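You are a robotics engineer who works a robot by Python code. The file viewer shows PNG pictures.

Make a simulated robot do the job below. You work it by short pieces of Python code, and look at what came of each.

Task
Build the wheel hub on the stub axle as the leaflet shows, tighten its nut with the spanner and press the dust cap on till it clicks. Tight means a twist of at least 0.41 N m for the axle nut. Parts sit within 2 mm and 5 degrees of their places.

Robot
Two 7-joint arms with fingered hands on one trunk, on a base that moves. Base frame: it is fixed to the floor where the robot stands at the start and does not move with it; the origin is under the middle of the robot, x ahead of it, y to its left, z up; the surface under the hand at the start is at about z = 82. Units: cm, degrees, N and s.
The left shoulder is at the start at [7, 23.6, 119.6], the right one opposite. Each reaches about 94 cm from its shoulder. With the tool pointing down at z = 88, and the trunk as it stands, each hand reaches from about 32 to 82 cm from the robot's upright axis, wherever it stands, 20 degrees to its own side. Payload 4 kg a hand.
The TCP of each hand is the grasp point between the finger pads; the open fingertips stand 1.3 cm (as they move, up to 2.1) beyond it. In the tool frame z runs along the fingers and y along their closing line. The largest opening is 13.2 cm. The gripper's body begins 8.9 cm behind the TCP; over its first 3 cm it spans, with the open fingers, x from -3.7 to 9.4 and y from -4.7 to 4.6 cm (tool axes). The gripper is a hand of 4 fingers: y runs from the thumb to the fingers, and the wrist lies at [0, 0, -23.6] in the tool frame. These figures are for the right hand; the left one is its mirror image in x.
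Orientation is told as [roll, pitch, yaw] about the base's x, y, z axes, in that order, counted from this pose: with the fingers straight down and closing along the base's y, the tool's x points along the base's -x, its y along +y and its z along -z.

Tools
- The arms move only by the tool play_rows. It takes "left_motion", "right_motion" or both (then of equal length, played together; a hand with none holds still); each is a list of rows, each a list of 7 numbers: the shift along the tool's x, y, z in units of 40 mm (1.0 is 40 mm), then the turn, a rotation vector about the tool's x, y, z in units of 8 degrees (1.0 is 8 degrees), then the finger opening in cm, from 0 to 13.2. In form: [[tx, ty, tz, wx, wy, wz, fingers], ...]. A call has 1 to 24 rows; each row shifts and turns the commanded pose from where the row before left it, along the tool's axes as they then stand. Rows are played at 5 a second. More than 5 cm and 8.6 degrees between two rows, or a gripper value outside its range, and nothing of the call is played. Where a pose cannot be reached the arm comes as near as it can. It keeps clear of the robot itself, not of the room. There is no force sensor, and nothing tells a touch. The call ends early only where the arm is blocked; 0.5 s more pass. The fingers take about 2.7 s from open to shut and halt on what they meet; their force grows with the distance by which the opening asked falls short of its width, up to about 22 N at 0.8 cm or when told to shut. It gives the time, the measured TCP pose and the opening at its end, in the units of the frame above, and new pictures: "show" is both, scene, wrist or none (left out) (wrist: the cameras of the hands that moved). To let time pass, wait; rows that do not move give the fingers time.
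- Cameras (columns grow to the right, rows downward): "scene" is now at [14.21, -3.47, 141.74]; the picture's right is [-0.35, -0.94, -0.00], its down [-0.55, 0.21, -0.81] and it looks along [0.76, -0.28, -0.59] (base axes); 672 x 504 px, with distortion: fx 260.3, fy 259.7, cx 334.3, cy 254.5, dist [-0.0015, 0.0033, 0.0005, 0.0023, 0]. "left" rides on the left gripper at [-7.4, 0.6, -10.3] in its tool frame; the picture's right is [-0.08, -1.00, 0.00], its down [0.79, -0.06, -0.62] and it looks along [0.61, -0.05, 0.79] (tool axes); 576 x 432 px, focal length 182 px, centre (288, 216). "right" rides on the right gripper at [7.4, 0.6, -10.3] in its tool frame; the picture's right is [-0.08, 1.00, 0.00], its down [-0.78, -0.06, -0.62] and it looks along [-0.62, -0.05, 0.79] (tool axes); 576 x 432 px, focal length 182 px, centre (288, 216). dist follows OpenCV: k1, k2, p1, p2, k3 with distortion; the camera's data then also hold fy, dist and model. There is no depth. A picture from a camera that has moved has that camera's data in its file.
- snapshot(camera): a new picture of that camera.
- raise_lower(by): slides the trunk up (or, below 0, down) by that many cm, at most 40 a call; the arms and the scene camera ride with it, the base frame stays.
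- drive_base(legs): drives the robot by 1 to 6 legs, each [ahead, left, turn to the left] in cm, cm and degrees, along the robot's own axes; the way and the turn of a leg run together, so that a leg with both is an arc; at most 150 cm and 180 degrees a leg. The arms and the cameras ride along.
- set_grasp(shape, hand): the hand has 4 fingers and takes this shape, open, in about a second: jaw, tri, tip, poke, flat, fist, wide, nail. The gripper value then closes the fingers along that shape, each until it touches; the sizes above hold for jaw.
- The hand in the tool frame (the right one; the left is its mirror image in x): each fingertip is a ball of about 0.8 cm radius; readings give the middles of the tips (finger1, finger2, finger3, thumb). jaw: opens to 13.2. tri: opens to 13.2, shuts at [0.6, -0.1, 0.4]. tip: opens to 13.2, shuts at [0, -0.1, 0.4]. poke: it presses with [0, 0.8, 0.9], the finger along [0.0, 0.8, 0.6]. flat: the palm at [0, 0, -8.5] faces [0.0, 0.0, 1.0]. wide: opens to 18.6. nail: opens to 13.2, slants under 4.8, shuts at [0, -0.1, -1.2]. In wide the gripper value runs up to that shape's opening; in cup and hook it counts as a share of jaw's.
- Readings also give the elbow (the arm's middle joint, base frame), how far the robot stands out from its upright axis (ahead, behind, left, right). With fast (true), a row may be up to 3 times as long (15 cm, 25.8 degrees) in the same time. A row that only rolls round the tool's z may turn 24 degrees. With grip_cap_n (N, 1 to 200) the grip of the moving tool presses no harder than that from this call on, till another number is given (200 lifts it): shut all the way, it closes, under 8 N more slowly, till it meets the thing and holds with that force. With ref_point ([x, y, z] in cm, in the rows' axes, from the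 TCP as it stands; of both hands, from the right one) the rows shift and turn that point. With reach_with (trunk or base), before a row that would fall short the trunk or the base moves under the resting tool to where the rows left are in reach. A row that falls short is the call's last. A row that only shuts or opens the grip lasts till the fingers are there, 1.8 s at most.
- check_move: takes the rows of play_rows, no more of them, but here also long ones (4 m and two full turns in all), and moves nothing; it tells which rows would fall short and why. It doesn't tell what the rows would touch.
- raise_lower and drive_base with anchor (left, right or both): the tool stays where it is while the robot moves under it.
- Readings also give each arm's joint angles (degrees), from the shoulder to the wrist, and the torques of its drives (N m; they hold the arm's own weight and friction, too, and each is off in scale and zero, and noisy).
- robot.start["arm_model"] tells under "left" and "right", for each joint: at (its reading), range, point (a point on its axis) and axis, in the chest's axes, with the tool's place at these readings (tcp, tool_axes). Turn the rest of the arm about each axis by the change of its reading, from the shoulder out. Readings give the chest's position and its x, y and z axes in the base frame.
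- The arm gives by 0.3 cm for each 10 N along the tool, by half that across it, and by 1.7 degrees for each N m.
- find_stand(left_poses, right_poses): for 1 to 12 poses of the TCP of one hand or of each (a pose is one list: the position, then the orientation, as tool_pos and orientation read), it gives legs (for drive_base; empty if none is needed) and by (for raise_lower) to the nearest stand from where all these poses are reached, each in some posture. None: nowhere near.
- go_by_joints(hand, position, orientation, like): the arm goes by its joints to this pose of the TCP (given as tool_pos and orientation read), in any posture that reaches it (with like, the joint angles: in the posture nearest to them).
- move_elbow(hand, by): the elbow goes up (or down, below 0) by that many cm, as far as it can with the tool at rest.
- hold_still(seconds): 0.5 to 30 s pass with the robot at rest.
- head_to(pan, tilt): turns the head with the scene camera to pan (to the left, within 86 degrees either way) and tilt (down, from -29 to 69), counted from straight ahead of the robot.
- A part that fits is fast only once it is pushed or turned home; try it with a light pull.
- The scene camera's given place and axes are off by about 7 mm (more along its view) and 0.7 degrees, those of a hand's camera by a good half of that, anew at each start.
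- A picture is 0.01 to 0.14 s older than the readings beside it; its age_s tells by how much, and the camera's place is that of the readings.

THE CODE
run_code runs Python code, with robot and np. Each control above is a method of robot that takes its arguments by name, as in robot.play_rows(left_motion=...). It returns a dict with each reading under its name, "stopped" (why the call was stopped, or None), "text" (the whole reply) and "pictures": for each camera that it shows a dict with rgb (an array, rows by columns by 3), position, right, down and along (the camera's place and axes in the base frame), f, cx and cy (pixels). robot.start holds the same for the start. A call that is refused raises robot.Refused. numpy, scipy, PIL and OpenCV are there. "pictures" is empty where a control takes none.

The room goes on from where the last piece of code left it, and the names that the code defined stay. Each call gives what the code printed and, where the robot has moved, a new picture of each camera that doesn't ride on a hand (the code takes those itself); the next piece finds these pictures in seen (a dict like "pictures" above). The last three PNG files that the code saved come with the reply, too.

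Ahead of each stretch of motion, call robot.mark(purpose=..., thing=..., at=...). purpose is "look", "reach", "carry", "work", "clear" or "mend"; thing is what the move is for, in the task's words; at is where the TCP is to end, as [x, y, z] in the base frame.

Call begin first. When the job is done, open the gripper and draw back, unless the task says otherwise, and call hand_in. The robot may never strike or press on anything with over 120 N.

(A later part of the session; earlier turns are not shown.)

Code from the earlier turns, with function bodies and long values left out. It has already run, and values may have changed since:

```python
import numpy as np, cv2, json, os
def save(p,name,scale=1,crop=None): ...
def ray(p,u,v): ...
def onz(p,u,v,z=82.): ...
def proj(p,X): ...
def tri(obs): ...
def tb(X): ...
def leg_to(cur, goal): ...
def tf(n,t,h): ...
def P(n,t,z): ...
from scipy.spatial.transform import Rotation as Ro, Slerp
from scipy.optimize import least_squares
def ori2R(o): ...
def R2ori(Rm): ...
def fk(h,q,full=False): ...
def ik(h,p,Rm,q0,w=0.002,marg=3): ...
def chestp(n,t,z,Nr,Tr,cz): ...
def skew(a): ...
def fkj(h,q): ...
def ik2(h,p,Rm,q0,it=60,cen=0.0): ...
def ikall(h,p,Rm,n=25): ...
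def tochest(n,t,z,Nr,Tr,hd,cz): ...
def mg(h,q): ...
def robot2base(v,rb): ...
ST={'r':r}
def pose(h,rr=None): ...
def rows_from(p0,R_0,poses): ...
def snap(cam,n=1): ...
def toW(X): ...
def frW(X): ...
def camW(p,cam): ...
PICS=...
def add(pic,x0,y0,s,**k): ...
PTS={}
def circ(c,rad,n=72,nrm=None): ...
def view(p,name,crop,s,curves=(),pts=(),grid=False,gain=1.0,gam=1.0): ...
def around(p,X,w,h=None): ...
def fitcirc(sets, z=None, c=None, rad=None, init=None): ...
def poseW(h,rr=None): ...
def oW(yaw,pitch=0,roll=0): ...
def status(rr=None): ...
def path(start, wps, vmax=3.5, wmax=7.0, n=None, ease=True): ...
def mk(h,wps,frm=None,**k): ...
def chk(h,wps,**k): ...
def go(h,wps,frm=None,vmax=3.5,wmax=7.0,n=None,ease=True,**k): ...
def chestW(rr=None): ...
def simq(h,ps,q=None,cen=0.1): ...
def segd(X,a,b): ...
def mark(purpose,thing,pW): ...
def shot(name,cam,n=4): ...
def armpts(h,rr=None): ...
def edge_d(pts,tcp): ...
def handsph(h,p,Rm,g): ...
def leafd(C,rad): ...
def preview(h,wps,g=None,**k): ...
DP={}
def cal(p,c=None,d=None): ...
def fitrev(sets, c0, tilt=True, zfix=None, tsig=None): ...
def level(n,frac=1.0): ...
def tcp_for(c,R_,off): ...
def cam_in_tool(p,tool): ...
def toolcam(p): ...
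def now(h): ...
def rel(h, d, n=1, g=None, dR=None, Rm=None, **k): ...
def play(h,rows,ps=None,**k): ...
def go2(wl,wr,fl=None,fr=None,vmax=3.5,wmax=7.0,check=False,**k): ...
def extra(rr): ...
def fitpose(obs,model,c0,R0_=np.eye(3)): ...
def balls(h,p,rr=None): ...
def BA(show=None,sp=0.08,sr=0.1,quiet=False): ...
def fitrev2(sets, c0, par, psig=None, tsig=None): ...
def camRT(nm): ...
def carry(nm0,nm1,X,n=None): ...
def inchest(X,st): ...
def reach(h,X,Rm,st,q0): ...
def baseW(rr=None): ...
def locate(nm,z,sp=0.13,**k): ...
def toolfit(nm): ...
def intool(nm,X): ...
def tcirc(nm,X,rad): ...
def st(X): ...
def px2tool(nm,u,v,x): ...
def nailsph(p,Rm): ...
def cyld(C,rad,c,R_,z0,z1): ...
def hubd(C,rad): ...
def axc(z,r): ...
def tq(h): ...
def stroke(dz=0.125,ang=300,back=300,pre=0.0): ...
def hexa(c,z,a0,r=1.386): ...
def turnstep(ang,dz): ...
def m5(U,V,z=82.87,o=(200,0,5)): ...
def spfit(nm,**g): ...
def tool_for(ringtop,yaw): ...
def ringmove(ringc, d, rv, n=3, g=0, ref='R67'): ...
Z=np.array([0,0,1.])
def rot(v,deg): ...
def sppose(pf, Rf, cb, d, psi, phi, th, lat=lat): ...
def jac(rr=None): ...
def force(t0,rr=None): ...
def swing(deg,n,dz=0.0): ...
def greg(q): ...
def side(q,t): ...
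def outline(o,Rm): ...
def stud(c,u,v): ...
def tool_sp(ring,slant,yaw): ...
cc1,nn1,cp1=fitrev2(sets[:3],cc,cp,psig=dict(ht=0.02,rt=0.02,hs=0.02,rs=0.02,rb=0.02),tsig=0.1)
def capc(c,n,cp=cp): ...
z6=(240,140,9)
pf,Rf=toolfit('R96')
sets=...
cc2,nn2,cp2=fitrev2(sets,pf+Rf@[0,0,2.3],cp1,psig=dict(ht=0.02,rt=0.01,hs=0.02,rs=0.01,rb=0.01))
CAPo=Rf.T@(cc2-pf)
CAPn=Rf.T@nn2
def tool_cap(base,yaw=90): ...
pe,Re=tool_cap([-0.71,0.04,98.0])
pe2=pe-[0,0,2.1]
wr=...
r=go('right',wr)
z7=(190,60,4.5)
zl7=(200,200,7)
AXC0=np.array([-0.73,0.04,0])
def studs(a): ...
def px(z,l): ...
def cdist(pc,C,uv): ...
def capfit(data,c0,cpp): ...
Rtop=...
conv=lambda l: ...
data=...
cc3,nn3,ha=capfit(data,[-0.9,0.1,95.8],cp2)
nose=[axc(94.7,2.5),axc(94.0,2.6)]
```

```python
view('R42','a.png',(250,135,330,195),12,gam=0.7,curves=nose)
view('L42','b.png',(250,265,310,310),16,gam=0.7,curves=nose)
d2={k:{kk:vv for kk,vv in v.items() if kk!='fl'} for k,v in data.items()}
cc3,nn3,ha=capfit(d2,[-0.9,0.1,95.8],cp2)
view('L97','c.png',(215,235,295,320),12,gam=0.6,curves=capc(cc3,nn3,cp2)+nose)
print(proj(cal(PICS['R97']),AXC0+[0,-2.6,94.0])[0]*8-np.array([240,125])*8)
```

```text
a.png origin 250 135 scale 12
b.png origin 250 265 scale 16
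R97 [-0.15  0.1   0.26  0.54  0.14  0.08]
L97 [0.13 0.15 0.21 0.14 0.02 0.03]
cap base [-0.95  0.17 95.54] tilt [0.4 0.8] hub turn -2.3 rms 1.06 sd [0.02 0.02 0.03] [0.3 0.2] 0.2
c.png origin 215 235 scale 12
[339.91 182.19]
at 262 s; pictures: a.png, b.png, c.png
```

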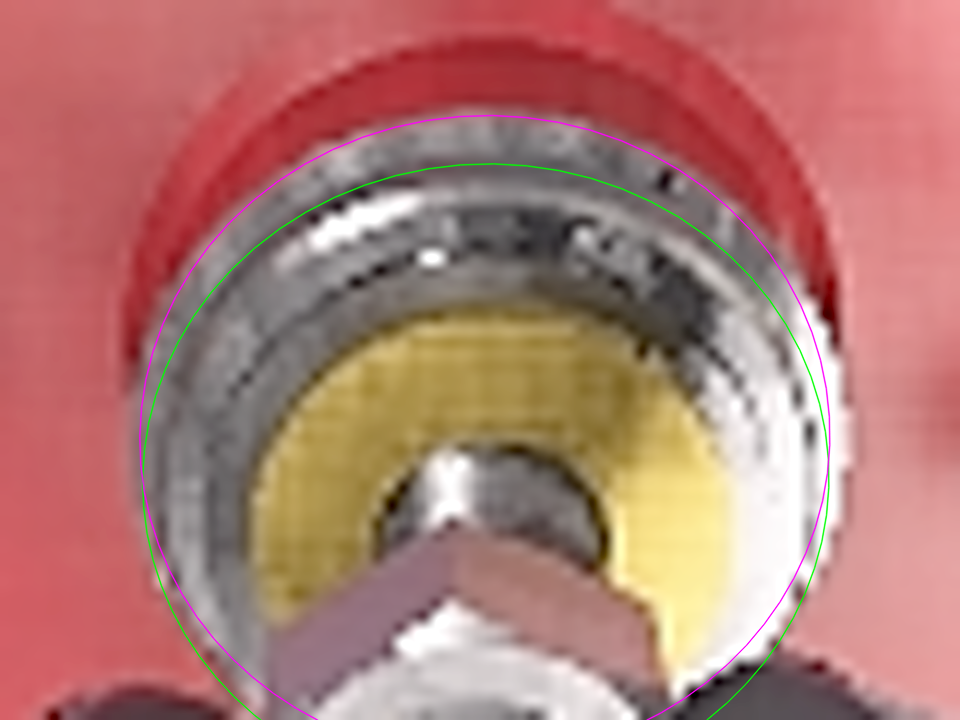

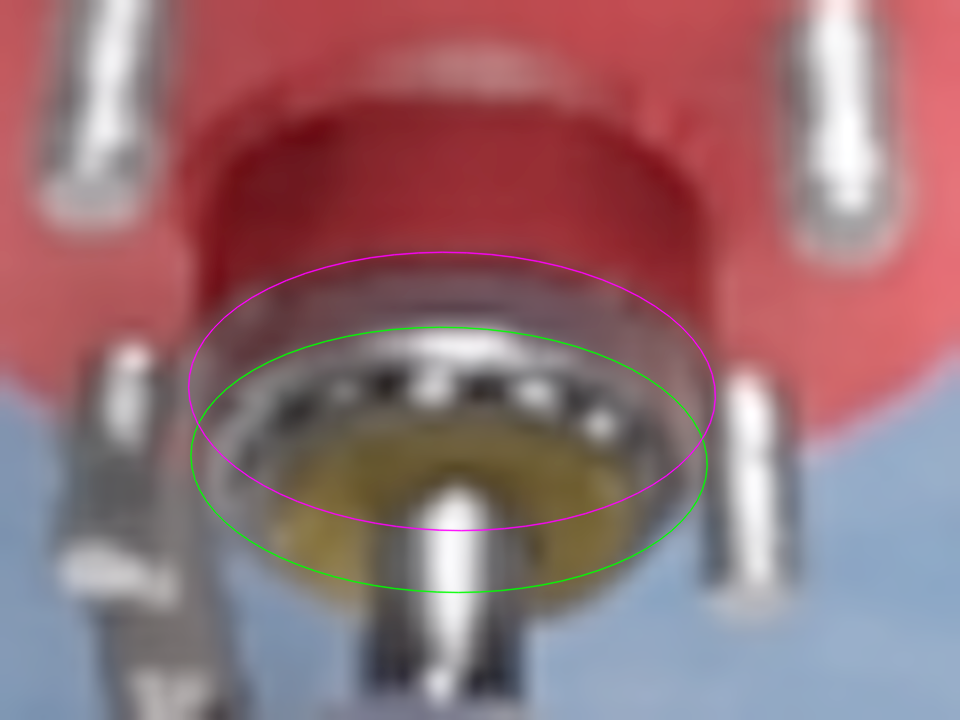

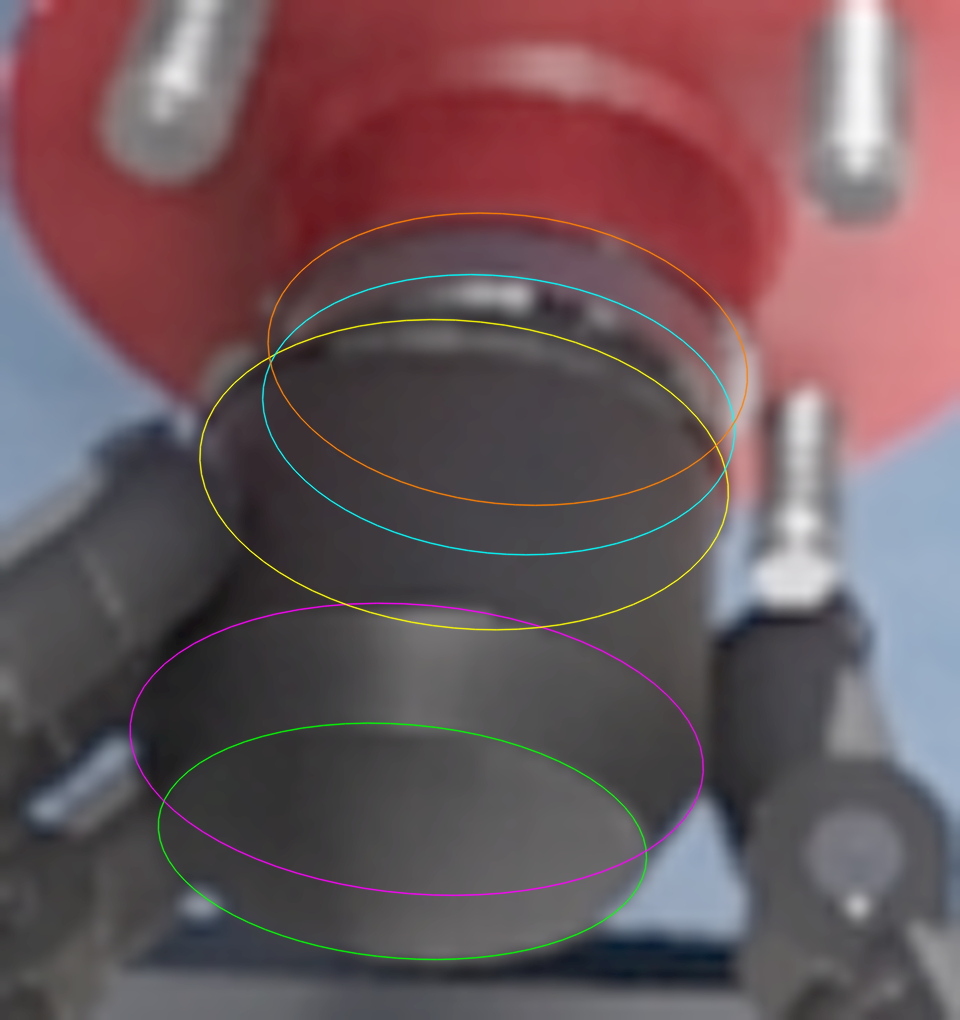

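```python
p,R=poseW('right')
TC0=tq('right').copy()
mark('carry','dust cap',p+[0.22,-0.18,-0.7])
r=play('right',rel('right',[0.22,-0.18,-0.25],n=1)+rel('right',[0,0,-0.45],n=2))
status();print(r['right_fingertips'],tq('right'),force(TC0))
shot('R98','right');shot('L98','left')
view('R98','a.png',(190,60,390,280),4.5,gam=0.7)
view('L98','b.png',(200,200,340,330),7,gam=0.7)
view('R98','c.png',(240,125,340,255),8,gam=0.6)
```

```text
left [ 2.26 13.15 98.34] [-0.   0.3 89.9] gap 4.93 q [131.6, 35.1, -120.8, 125.6, -66.6, 24.0, -3.9] elbow [-10.58  38.41 138.32]
right [-0.8  -0.21 97.33] [ 1.1 -0.4 90. ] gap 4.25 q [121.9, 7.3, -106.1, 113.1, -65.8, 25.2, 16.8] elbow [ -3.61 -28.14 136.83]
base [-40.62  -3.32] 0.2 chest z 119.45 t 263.3 stopped None
[[2.27, 2.31, 0.57], [0.03, 3.25, 0.49], [-2.24, 2.45, 0.62], [-0.04, -3.36, 0.32]] [15.09  1.82  9.02 -5.39 -0.07 -0.02  0.14] (array([ 0.5,  0.5, -0.8]), 0.07)
a.png origin 190 60 scale 4.5
b.png origin 200 200 scale 7
c.png origin 240 125 scale 8
at 263 s; pictures: scene, a.png, b.png, c.png
```

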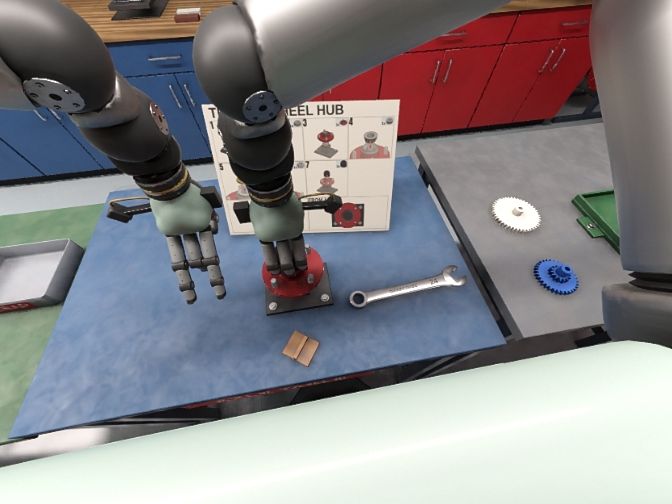

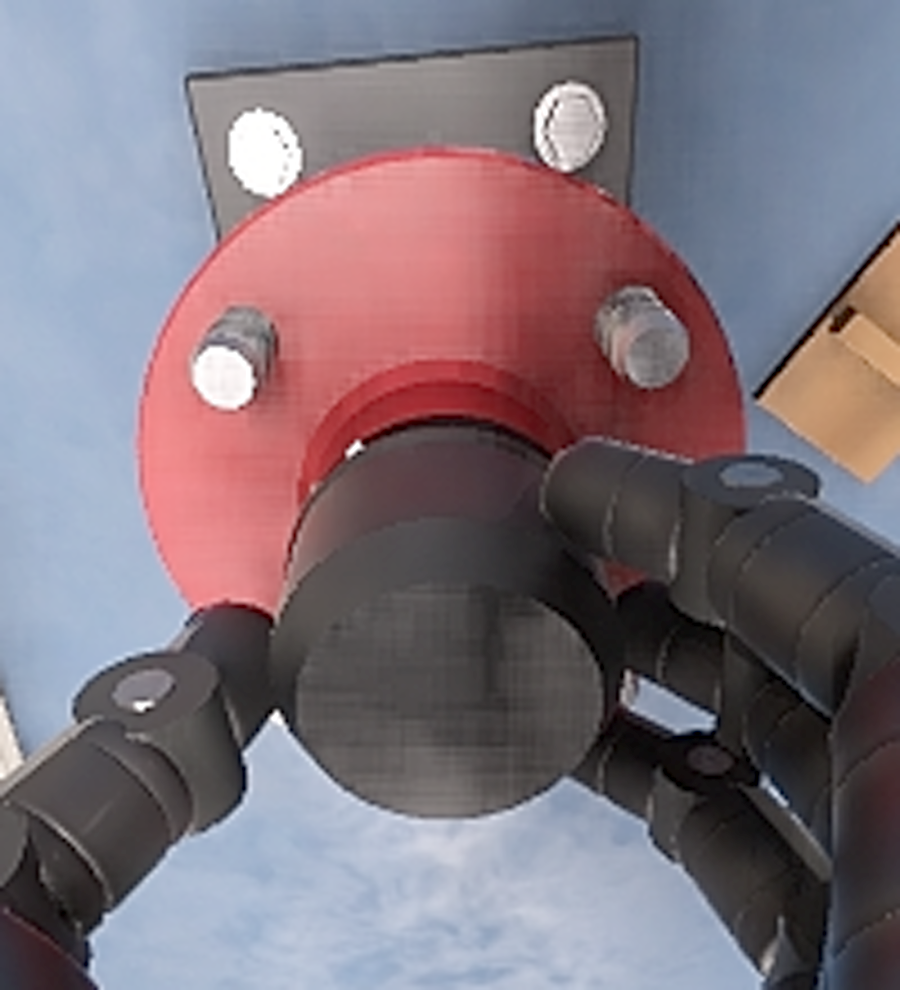

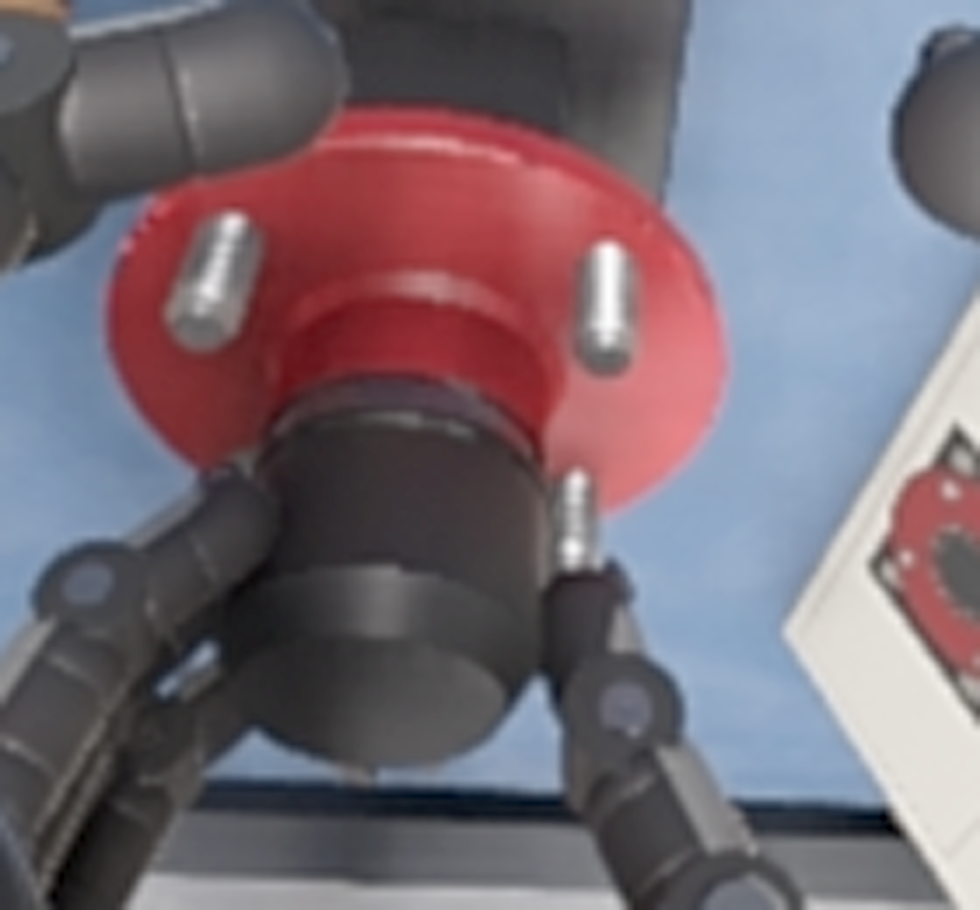

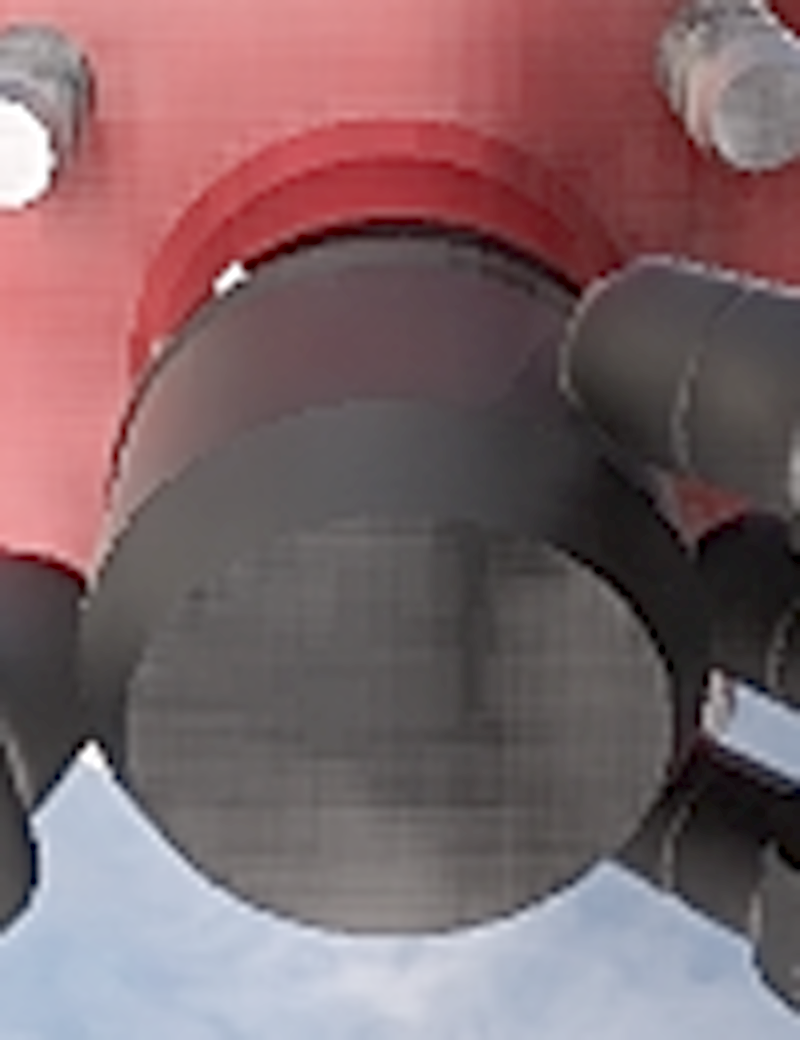

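```python
RD={k:data['R97'][k] for k in ['top','sh','lip']}
data8={'R98':dict(z=z7,pts=dict(pFR=(187,80),pNR=(637,41),hFR=(224,377),hNR=(656,358),wF=(756,402)),**RD),
'L98':dict(z=zl7,pts=dict(hNL=(198,328),hFL=(604,357),lBR=(783,633)),top=[(275,648),(350,633),(430,645),(485,672),(505,703),(478,743),(420,765),(350,768),(285,752)],sh=[(255,577),(335,565),(420,575),(490,605),(535,645)],lip=[(258,452),(300,420),(360,402),(420,405),(480,427),(523,460),(546,495)])}
cc4,nn4,ha=capfit(data8,[-0.7,0.0,94.9],cp2)
```

```text
R98 [-0.1   0.04  0.12  0.41  0.16  0.02]
L98 [0.17 0.16 0.23 0.08 0.02 0.  ]
cap base [-0.67 -0.06 94.87] tilt [0.3 0.6] hub turn -2.3 rms 0.98 sd [0.02 0.02 0.04] [0.3 0.2] 0.2
at 263 s; pictures: none, as the robot has not moved
```

```python
def fz(t0):
    Jv,Jw=jac();dt=tq('right')-t0
    w=1/np.array([0.7,0.7,0.6,0.5,0.15,0.15,0.06])
    A=np.vstack([(np.c_[Jv.T,Jw.T])*w[:,None],np.c_[np.zeros((3,3)),np.eye(3)/0.2]])
    return np.round(np.linalg.lstsq(A,np.r_[dt*w,0,0,0],rcond=None)[0][:3],1)
TC0=tq('right').copy()
p,R=poseW('right')
mark('work','dust cap',p+[0,0,-0.55])
r=play('right',rel('right',[-0.04,0.03,-0.2],n=1)+rel('right',[0,0,-0.35],n=2),grip_cap_n=200)
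status();print(r['right_fingertips'],tq('right'),fz(TC0))
shot('R99','right');shot('L99','left')
view('L99','b.png',(200,200,340,330),7,gam=0.7)
view('R99','c.png',(240,125,340,255),8,gam=0.6)
```

```text
left [ 2.27 13.13 98.34] [-0.   0.3 89.9] gap 4.93 q [131.5, 35.1, -120.8, 125.5, -66.6, 24.0, -4.0] elbow [-10.56  38.06 138.22]
right [-0.73  0.01 96.89] [ 1.2 -0.3 90. ] gap 3.93 q [121.3, 6.9, -106.4, 112.9, -65.6, 24.7, 16.9] elbow [ -3.35 -27.93 136.92]
base [-40.62  -3.32] 0.2 chest z 119.45 t 264.3 stopped None
[[2.31, 2.24, 0.45], [0.03, 3.17, 0.46], [-2.37, 2.12, 0.54], [-0.05, -3.07, 0.34]] [15.77  2.39  9.3  -5.44  0.09 -0.55  0.11] [1.4 0.8 0. ]
b.png origin 200 200 scale 7
c.png origin 240 125 scale 8
at 264 s; pictures: scene, b.png, c.png
```

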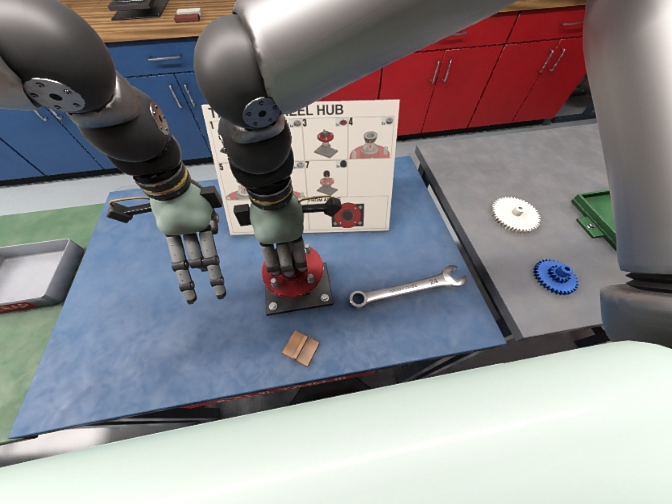

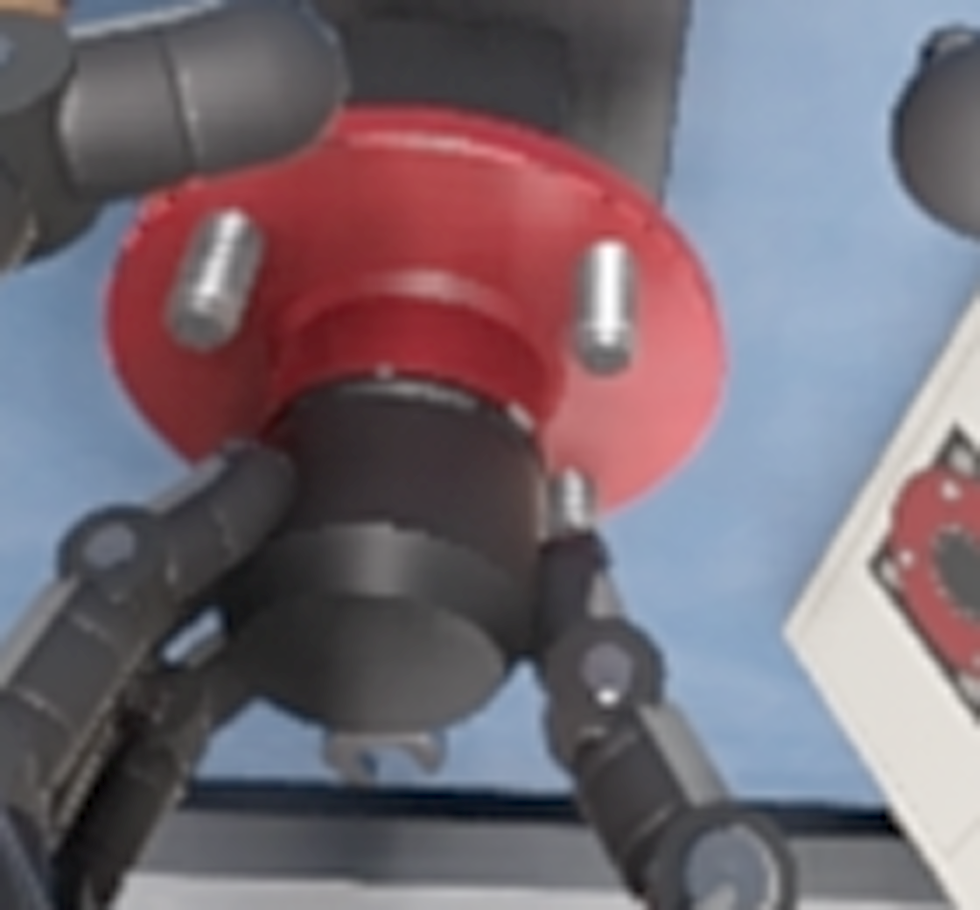

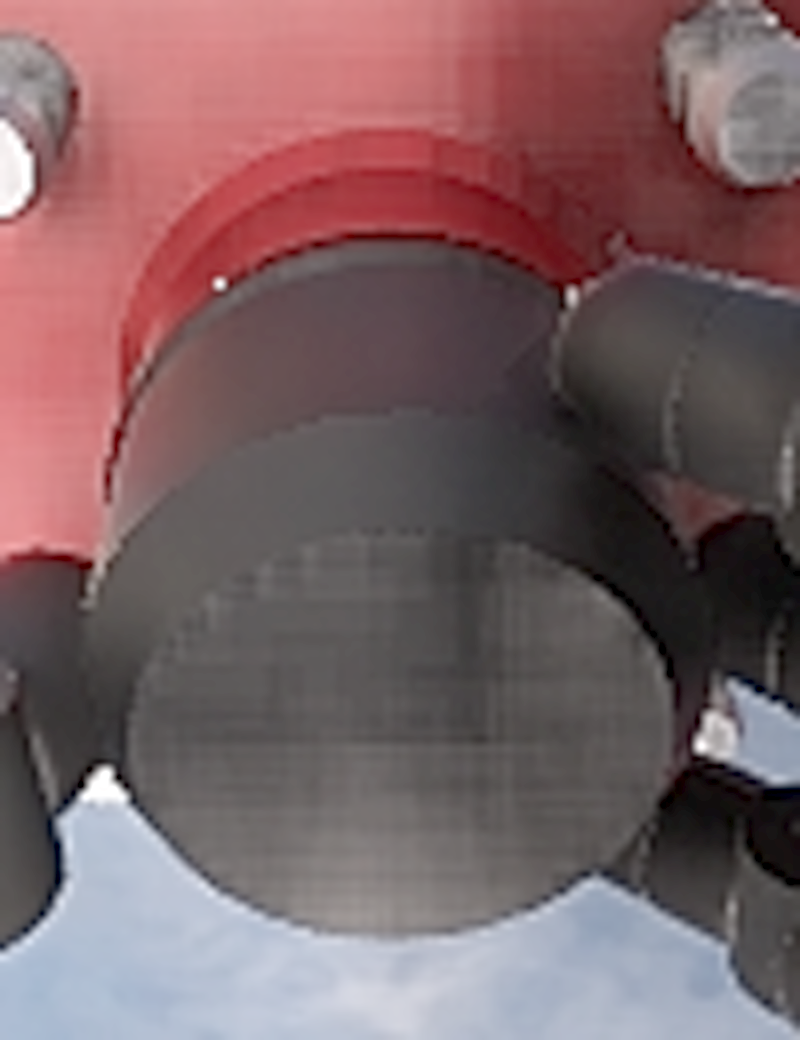

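```python
mark('work','dust cap',poseW('right')[0]+[0,0,-0.6])
for i in range(2):
    r=play('right',rel('right',[0,0,-0.3],n=1))
    print(np.round(poseW('right')[0],2),r['right_finger_gap'],r['right_fingertips'],tq('right'),fz(TC0))
    shot('R10%d'%i,'right');shot('L10%d'%i,'left')
    if fz(TC0)[2]<-25: break
view('L10%d'%i,'b.png',(200,200,340,330),7,gam=0.7)
view('R10%d'%i,'c.png',(240,125,340,255),8,gam=0.6)
view('L100','a.png',(200,200,340,330),7,gam=0.7)
```

```text
[-0.89 -0.08 96.7 ] 3.89 [[2.31, 2.24, 0.45], [0.03, 3.17, 0.46], [-2.25, 2.08, 0.51], [-0.05, -3.07, 0.34]] [14.44  1.83  7.81 -5.07 -0.1  -0.3   0.05] [ 1.1 -0.1 -3.5]
[-0.79  0.05 96.38] 3.72 [[2.31, 2.09, 0.53], [-0.02, 2.97, 0.46], [-2.25, 2.08, 0.51], [0.02, -3.04, 0.28]] [14.    1.42  6.99 -3.83  0.04 -0.21  0.08] [ 0.1  0.  -6.3]
b.png origin 200 200 scale 7
c.png origin 240 125 scale 8
a.png origin 200 200 scale 7
at 266 s; pictures: scene, b.png, c.png, a.png
```

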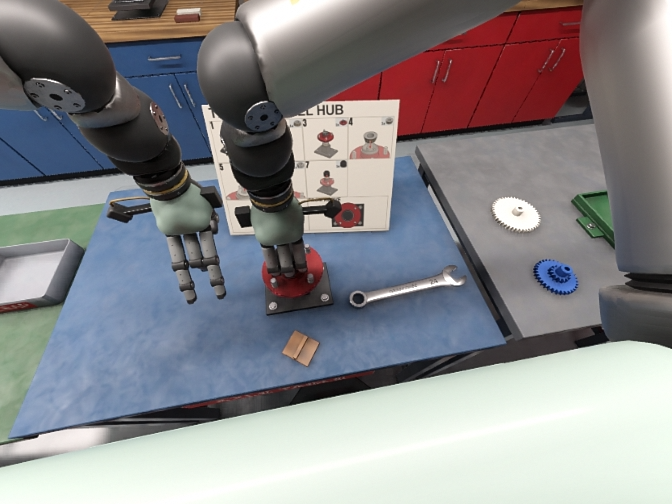

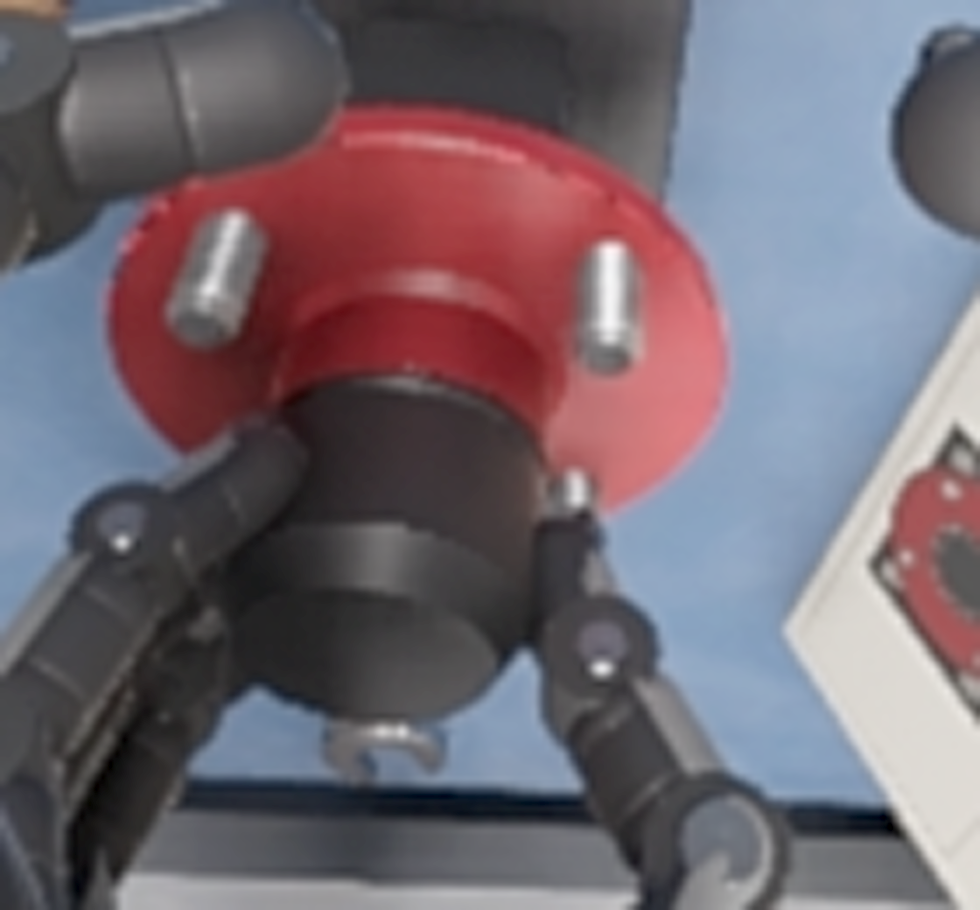

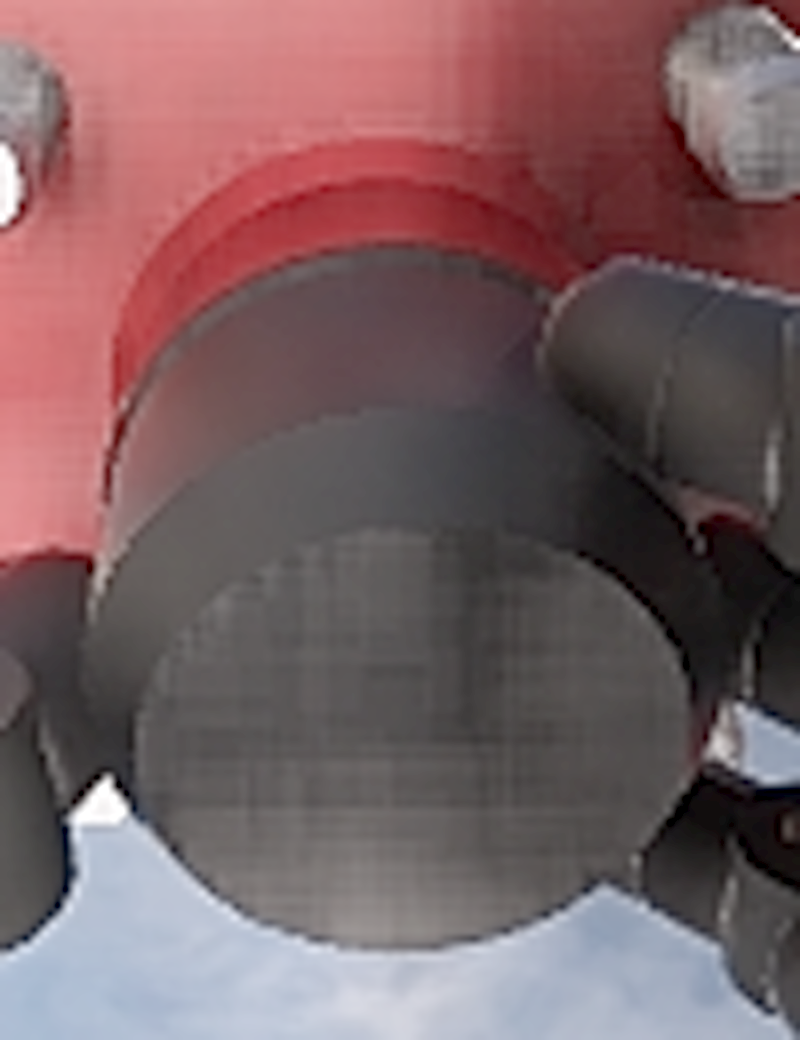

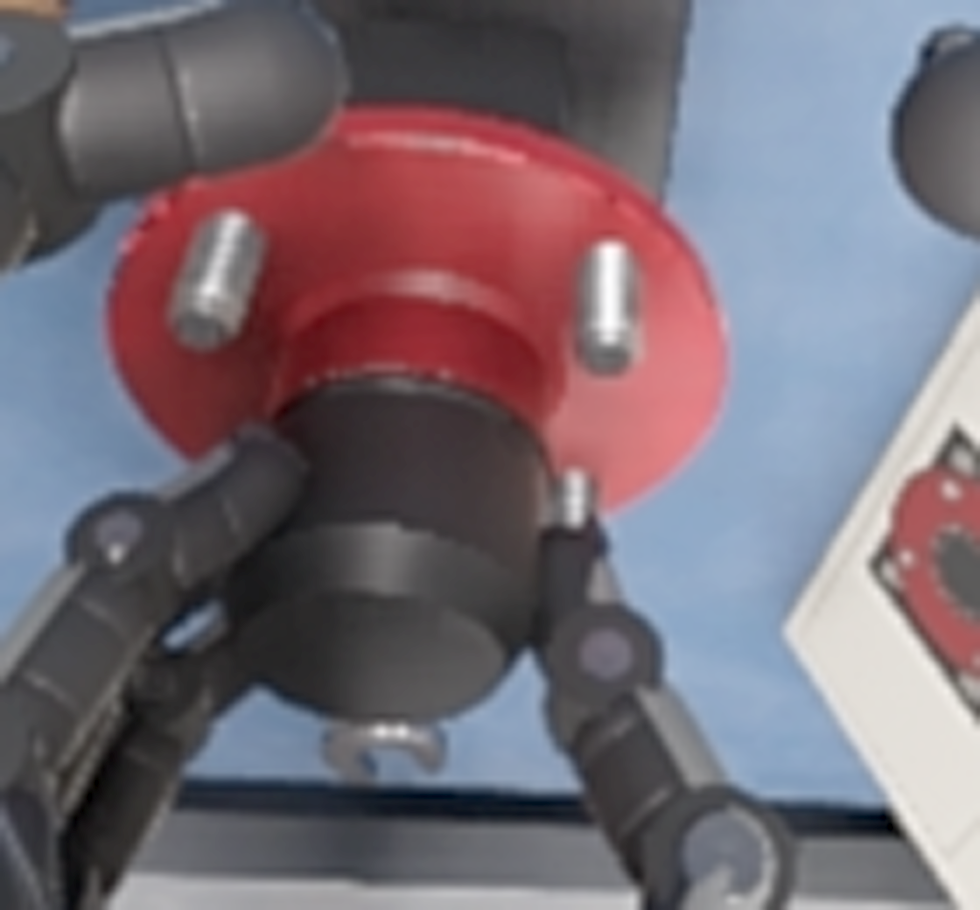

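```python
status()
print(poseW('right') if True else None)
shot('R102','right'); shot('L102','left')
view('R102','a.png',(150,30,400,260),3.5)
view('L102','b.png',(200,200,340,330),7)
s=robot.snapshot(camera='scene')
from PIL import Image
Image.fromarray(s['pictures']['scene']['rgb']).resize((1344,1008)).save('c.png')
print(fz(TC0))
```

```text
left [ 2.24 13.13 98.35] [-0.1  0.3 89.9] gap 4.93 q [131.5, 35.1, -120.8, 125.5, -66.6, 24.0, -4.0] elbow [-10.42  37.96 138.22]
right [-0.79  0.05 96.38] [ 1.  -0.5 90.1] gap 3.72 q [120.8, 7.0, -106.6, 113.1, -65.4, 24.0, 17.0] elbow [ -3.33 -28.22 136.69]
base [-40.62  -3.32] 0.2 chest z 119.47 t 265.7 stopped None
(array([-0.79,  0.05, 96.38]), array([[ 0.  , -1.  , -0.02],
       [-1.  , -0.  ,  0.01],
       [-0.01,  0.02, -1.  ]]))
a.png origin 150 30 scale 3.5
b.png origin 200 200 scale 7
[ 0.1  0.  -6.3]
at 266 s; pictures: a.png, b.png, c.png
```

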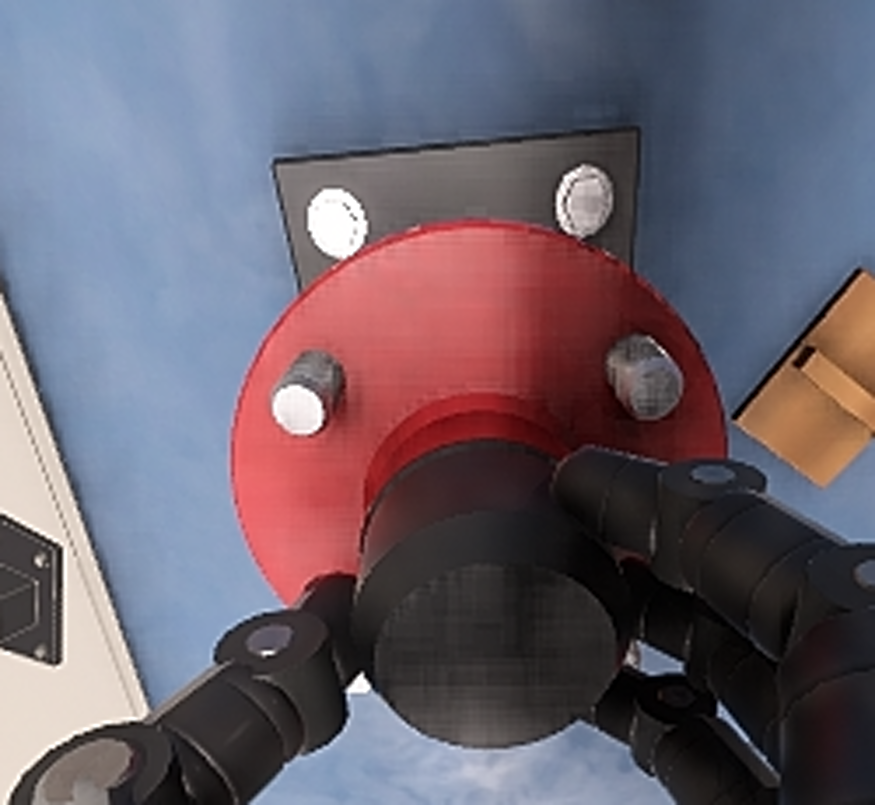

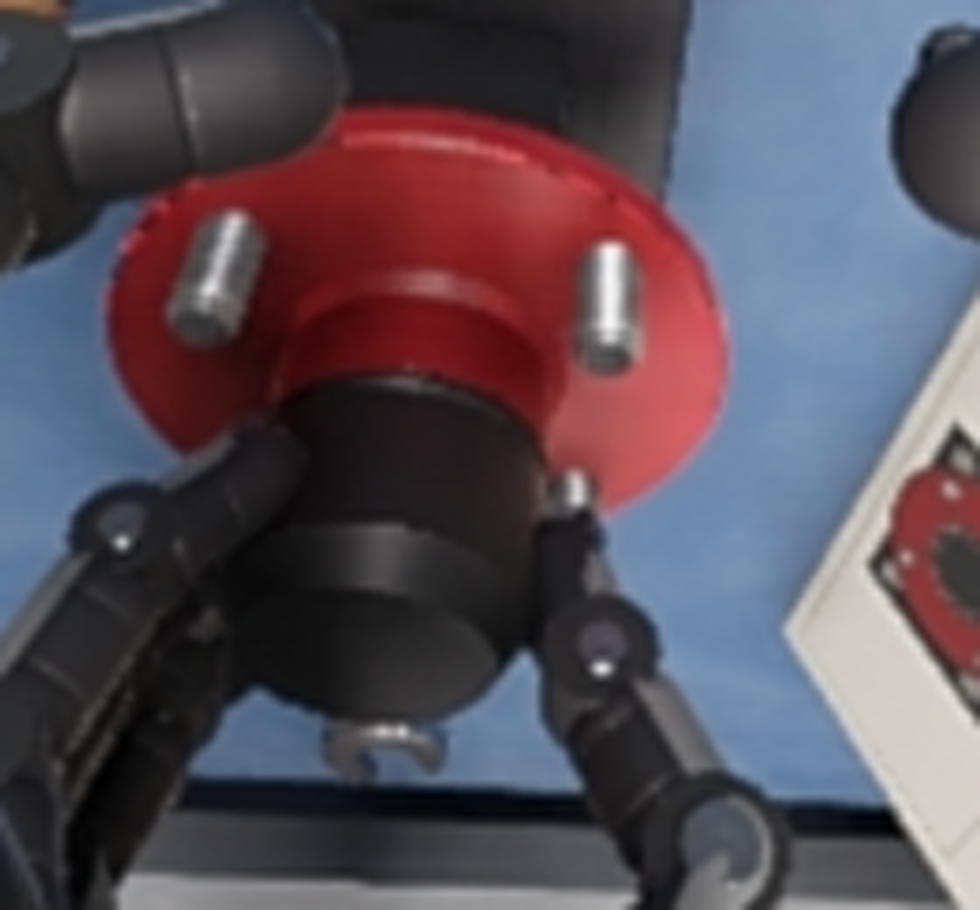

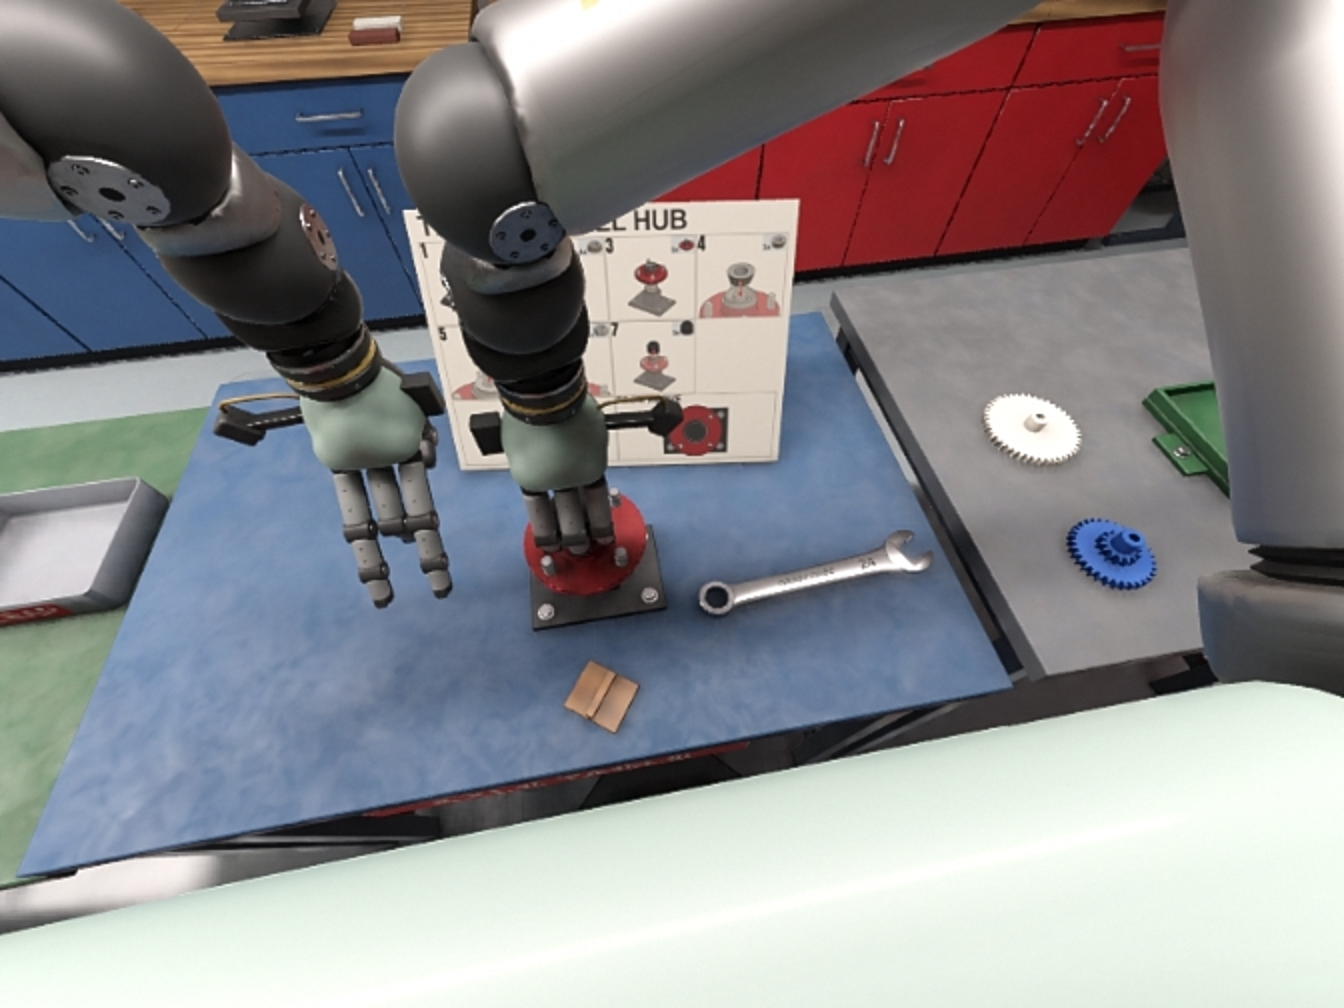

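```python
mark('work','dust cap',(-0.72,0.04,98.6))
Rr=poseW('right')[1]
play('right',[[0,0,0,0,0,0,6.8]])
p,_=poseW('right')
Rv=oW(90,0,0)
go('right',[(np.array([-0.75,0.04,100.5]),Rv,6.0)],vmax=2.5)
play('right',[[0,0,0,0,0,0,0]])
status()
print([ (k,ST['r'][k]) for k in ST['r'] if 'right' in k and ('tip' in k or 'finger' in k)])
TP0=tq('right').copy()
shot('R103','right'); shot('L103','left')
view('R103','a.png',(150,30,400,260),3.5)
view('L103','b.png',(200,200,340,350),7)
```

```text
left [ 2.27 13.16 98.34] [-0.   0.3 89.9] gap 4.93 q [131.6, 35.1, -120.8, 125.6, -66.6, 24.0, -4.0] elbow [-10.37  37.88 138.13]
right [ -0.74  -0.16 100.74] [ 0.1 -0.1 90.1] gap 0.01 q [125.1, 7.9, -103.3, 112.5, -68.4, 28.8, 16.2] elbow [ -4.68 -28.6  138.9 ]
base [-40.62  -3.32] 0.2 chest z 119.38 t 271.1 stopped None
[('right_finger_gap', 0.01), ('right_fingertips', [[2.24, 0.28, 0.49], [0.02, 0.64, 0.58], [-2.38, 0.4, 0.55], [-0.01, -0.72, 0.34]])]
a.png origin 150 30 scale 3.5
b.png origin 200 200 scale 7
at 271 s; pictures: scene, a.png, b.png
```

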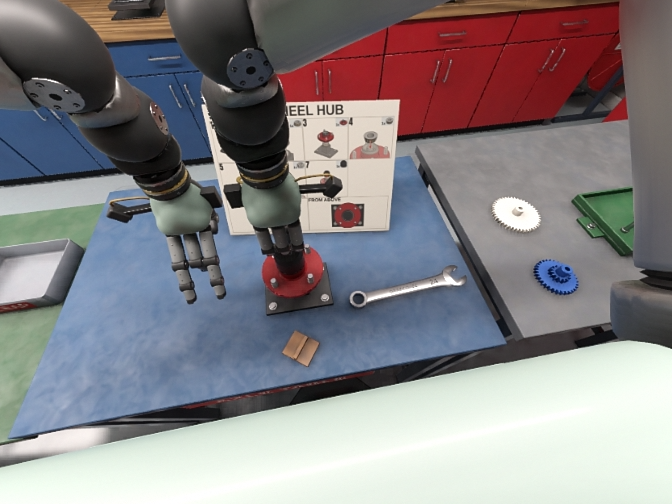

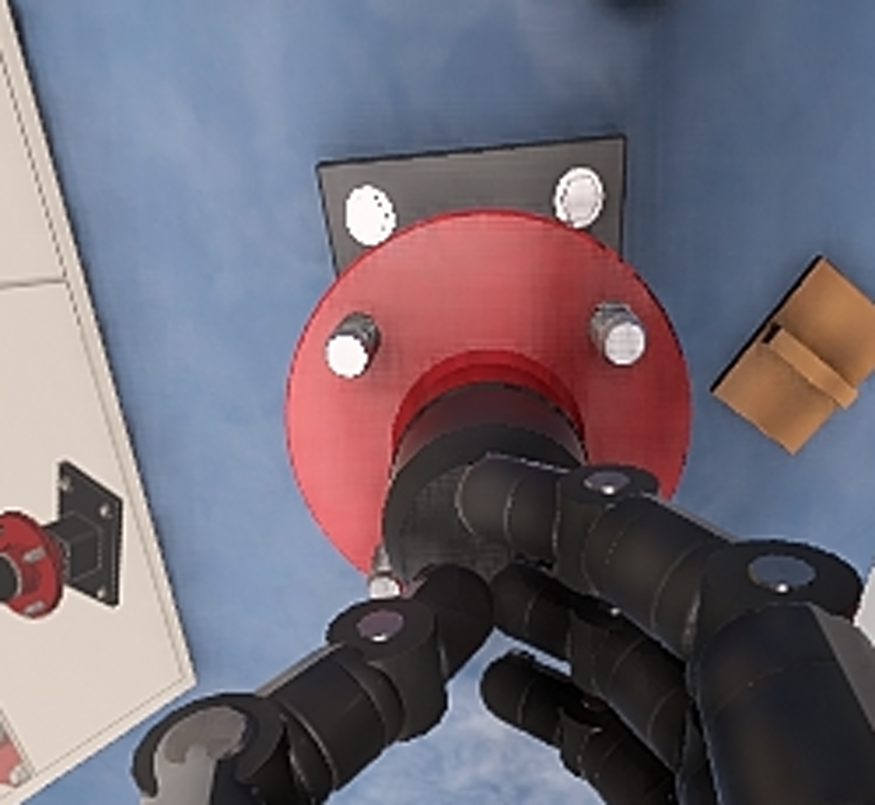

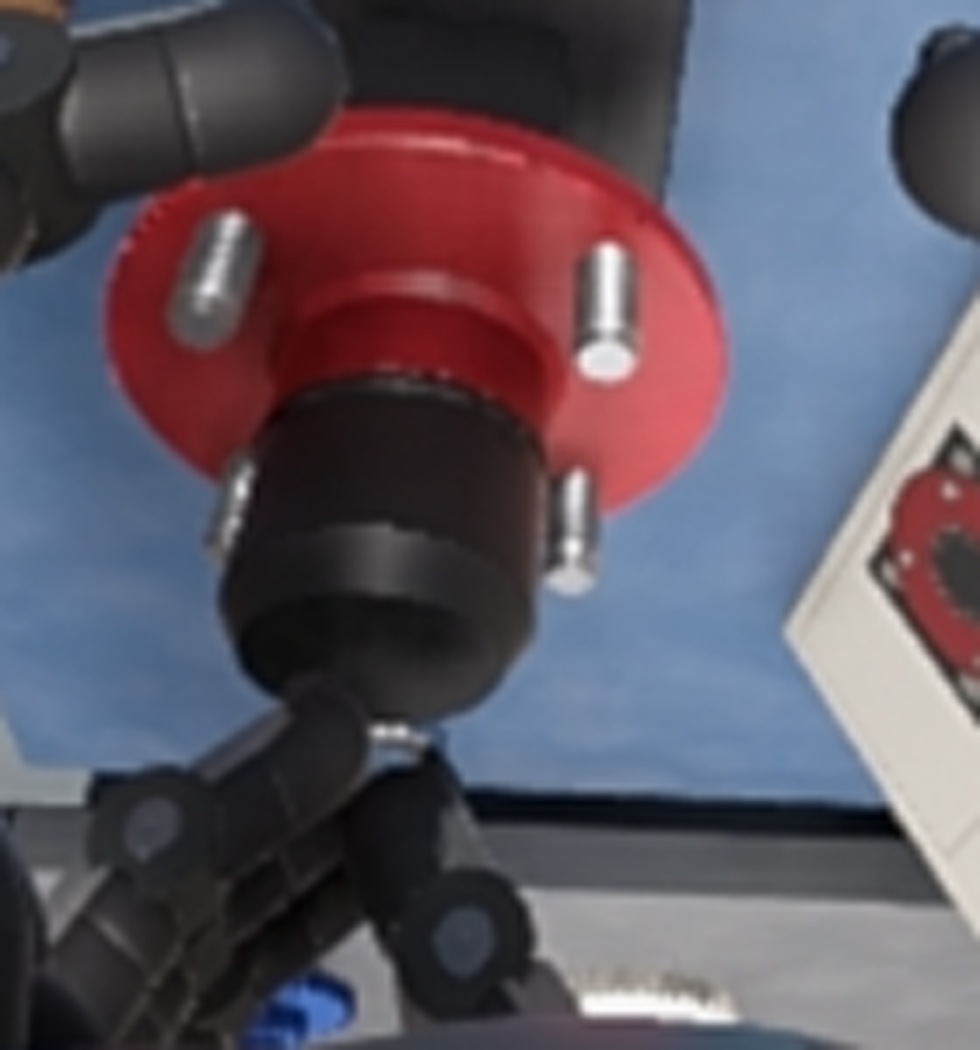

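```python
play('right',rel('right',(0,0.1,-1.0),2,g=0))
TP0=tq('right').copy(); print(poseW('right')[0], ST['r']['right_fingertips'])
for d in (0.7,0.5):
    play('right',rel('right',(0,0,-d),2,g=0))
    print(d,poseW('right')[0],fz(TP0), ST['r']['right_fingertips'])
shot('R104','right'); shot('L104','left')
view('R104','a.png',(150,30,400,260),3.5)
view('L104','b.png',(200,200,340,350),7)
```

```text
[-0.84 -0.09 99.71] [[2.29, -0.69, 0.05], [0.02, 1.02, 0.62], [-2.37, -0.8, 0.07], [-0.04, -0.09, 0.07]]
0.7 [-0.68 -0.08 99.41] [ -0.8   0.8 -13.2] [[2.29, -0.69, 0.05], [0.0, 0.95, 0.57], [-2.37, -0.8, 0.07], [-0.05, -0.09, 0.03]]
0.5 [-0.79  0.08 99.31] [  1.9   2.1 -25.2] [[2.29, -0.69, 0.05], [0.01, 0.89, 0.47], [-2.37, -0.8, 0.07], [-0.05, -0.09, 0.03]]
a.png origin 150 30 scale 3.5
b.png origin 200 200 scale 7
at 274 s; pictures: scene, a.png, b.png
```

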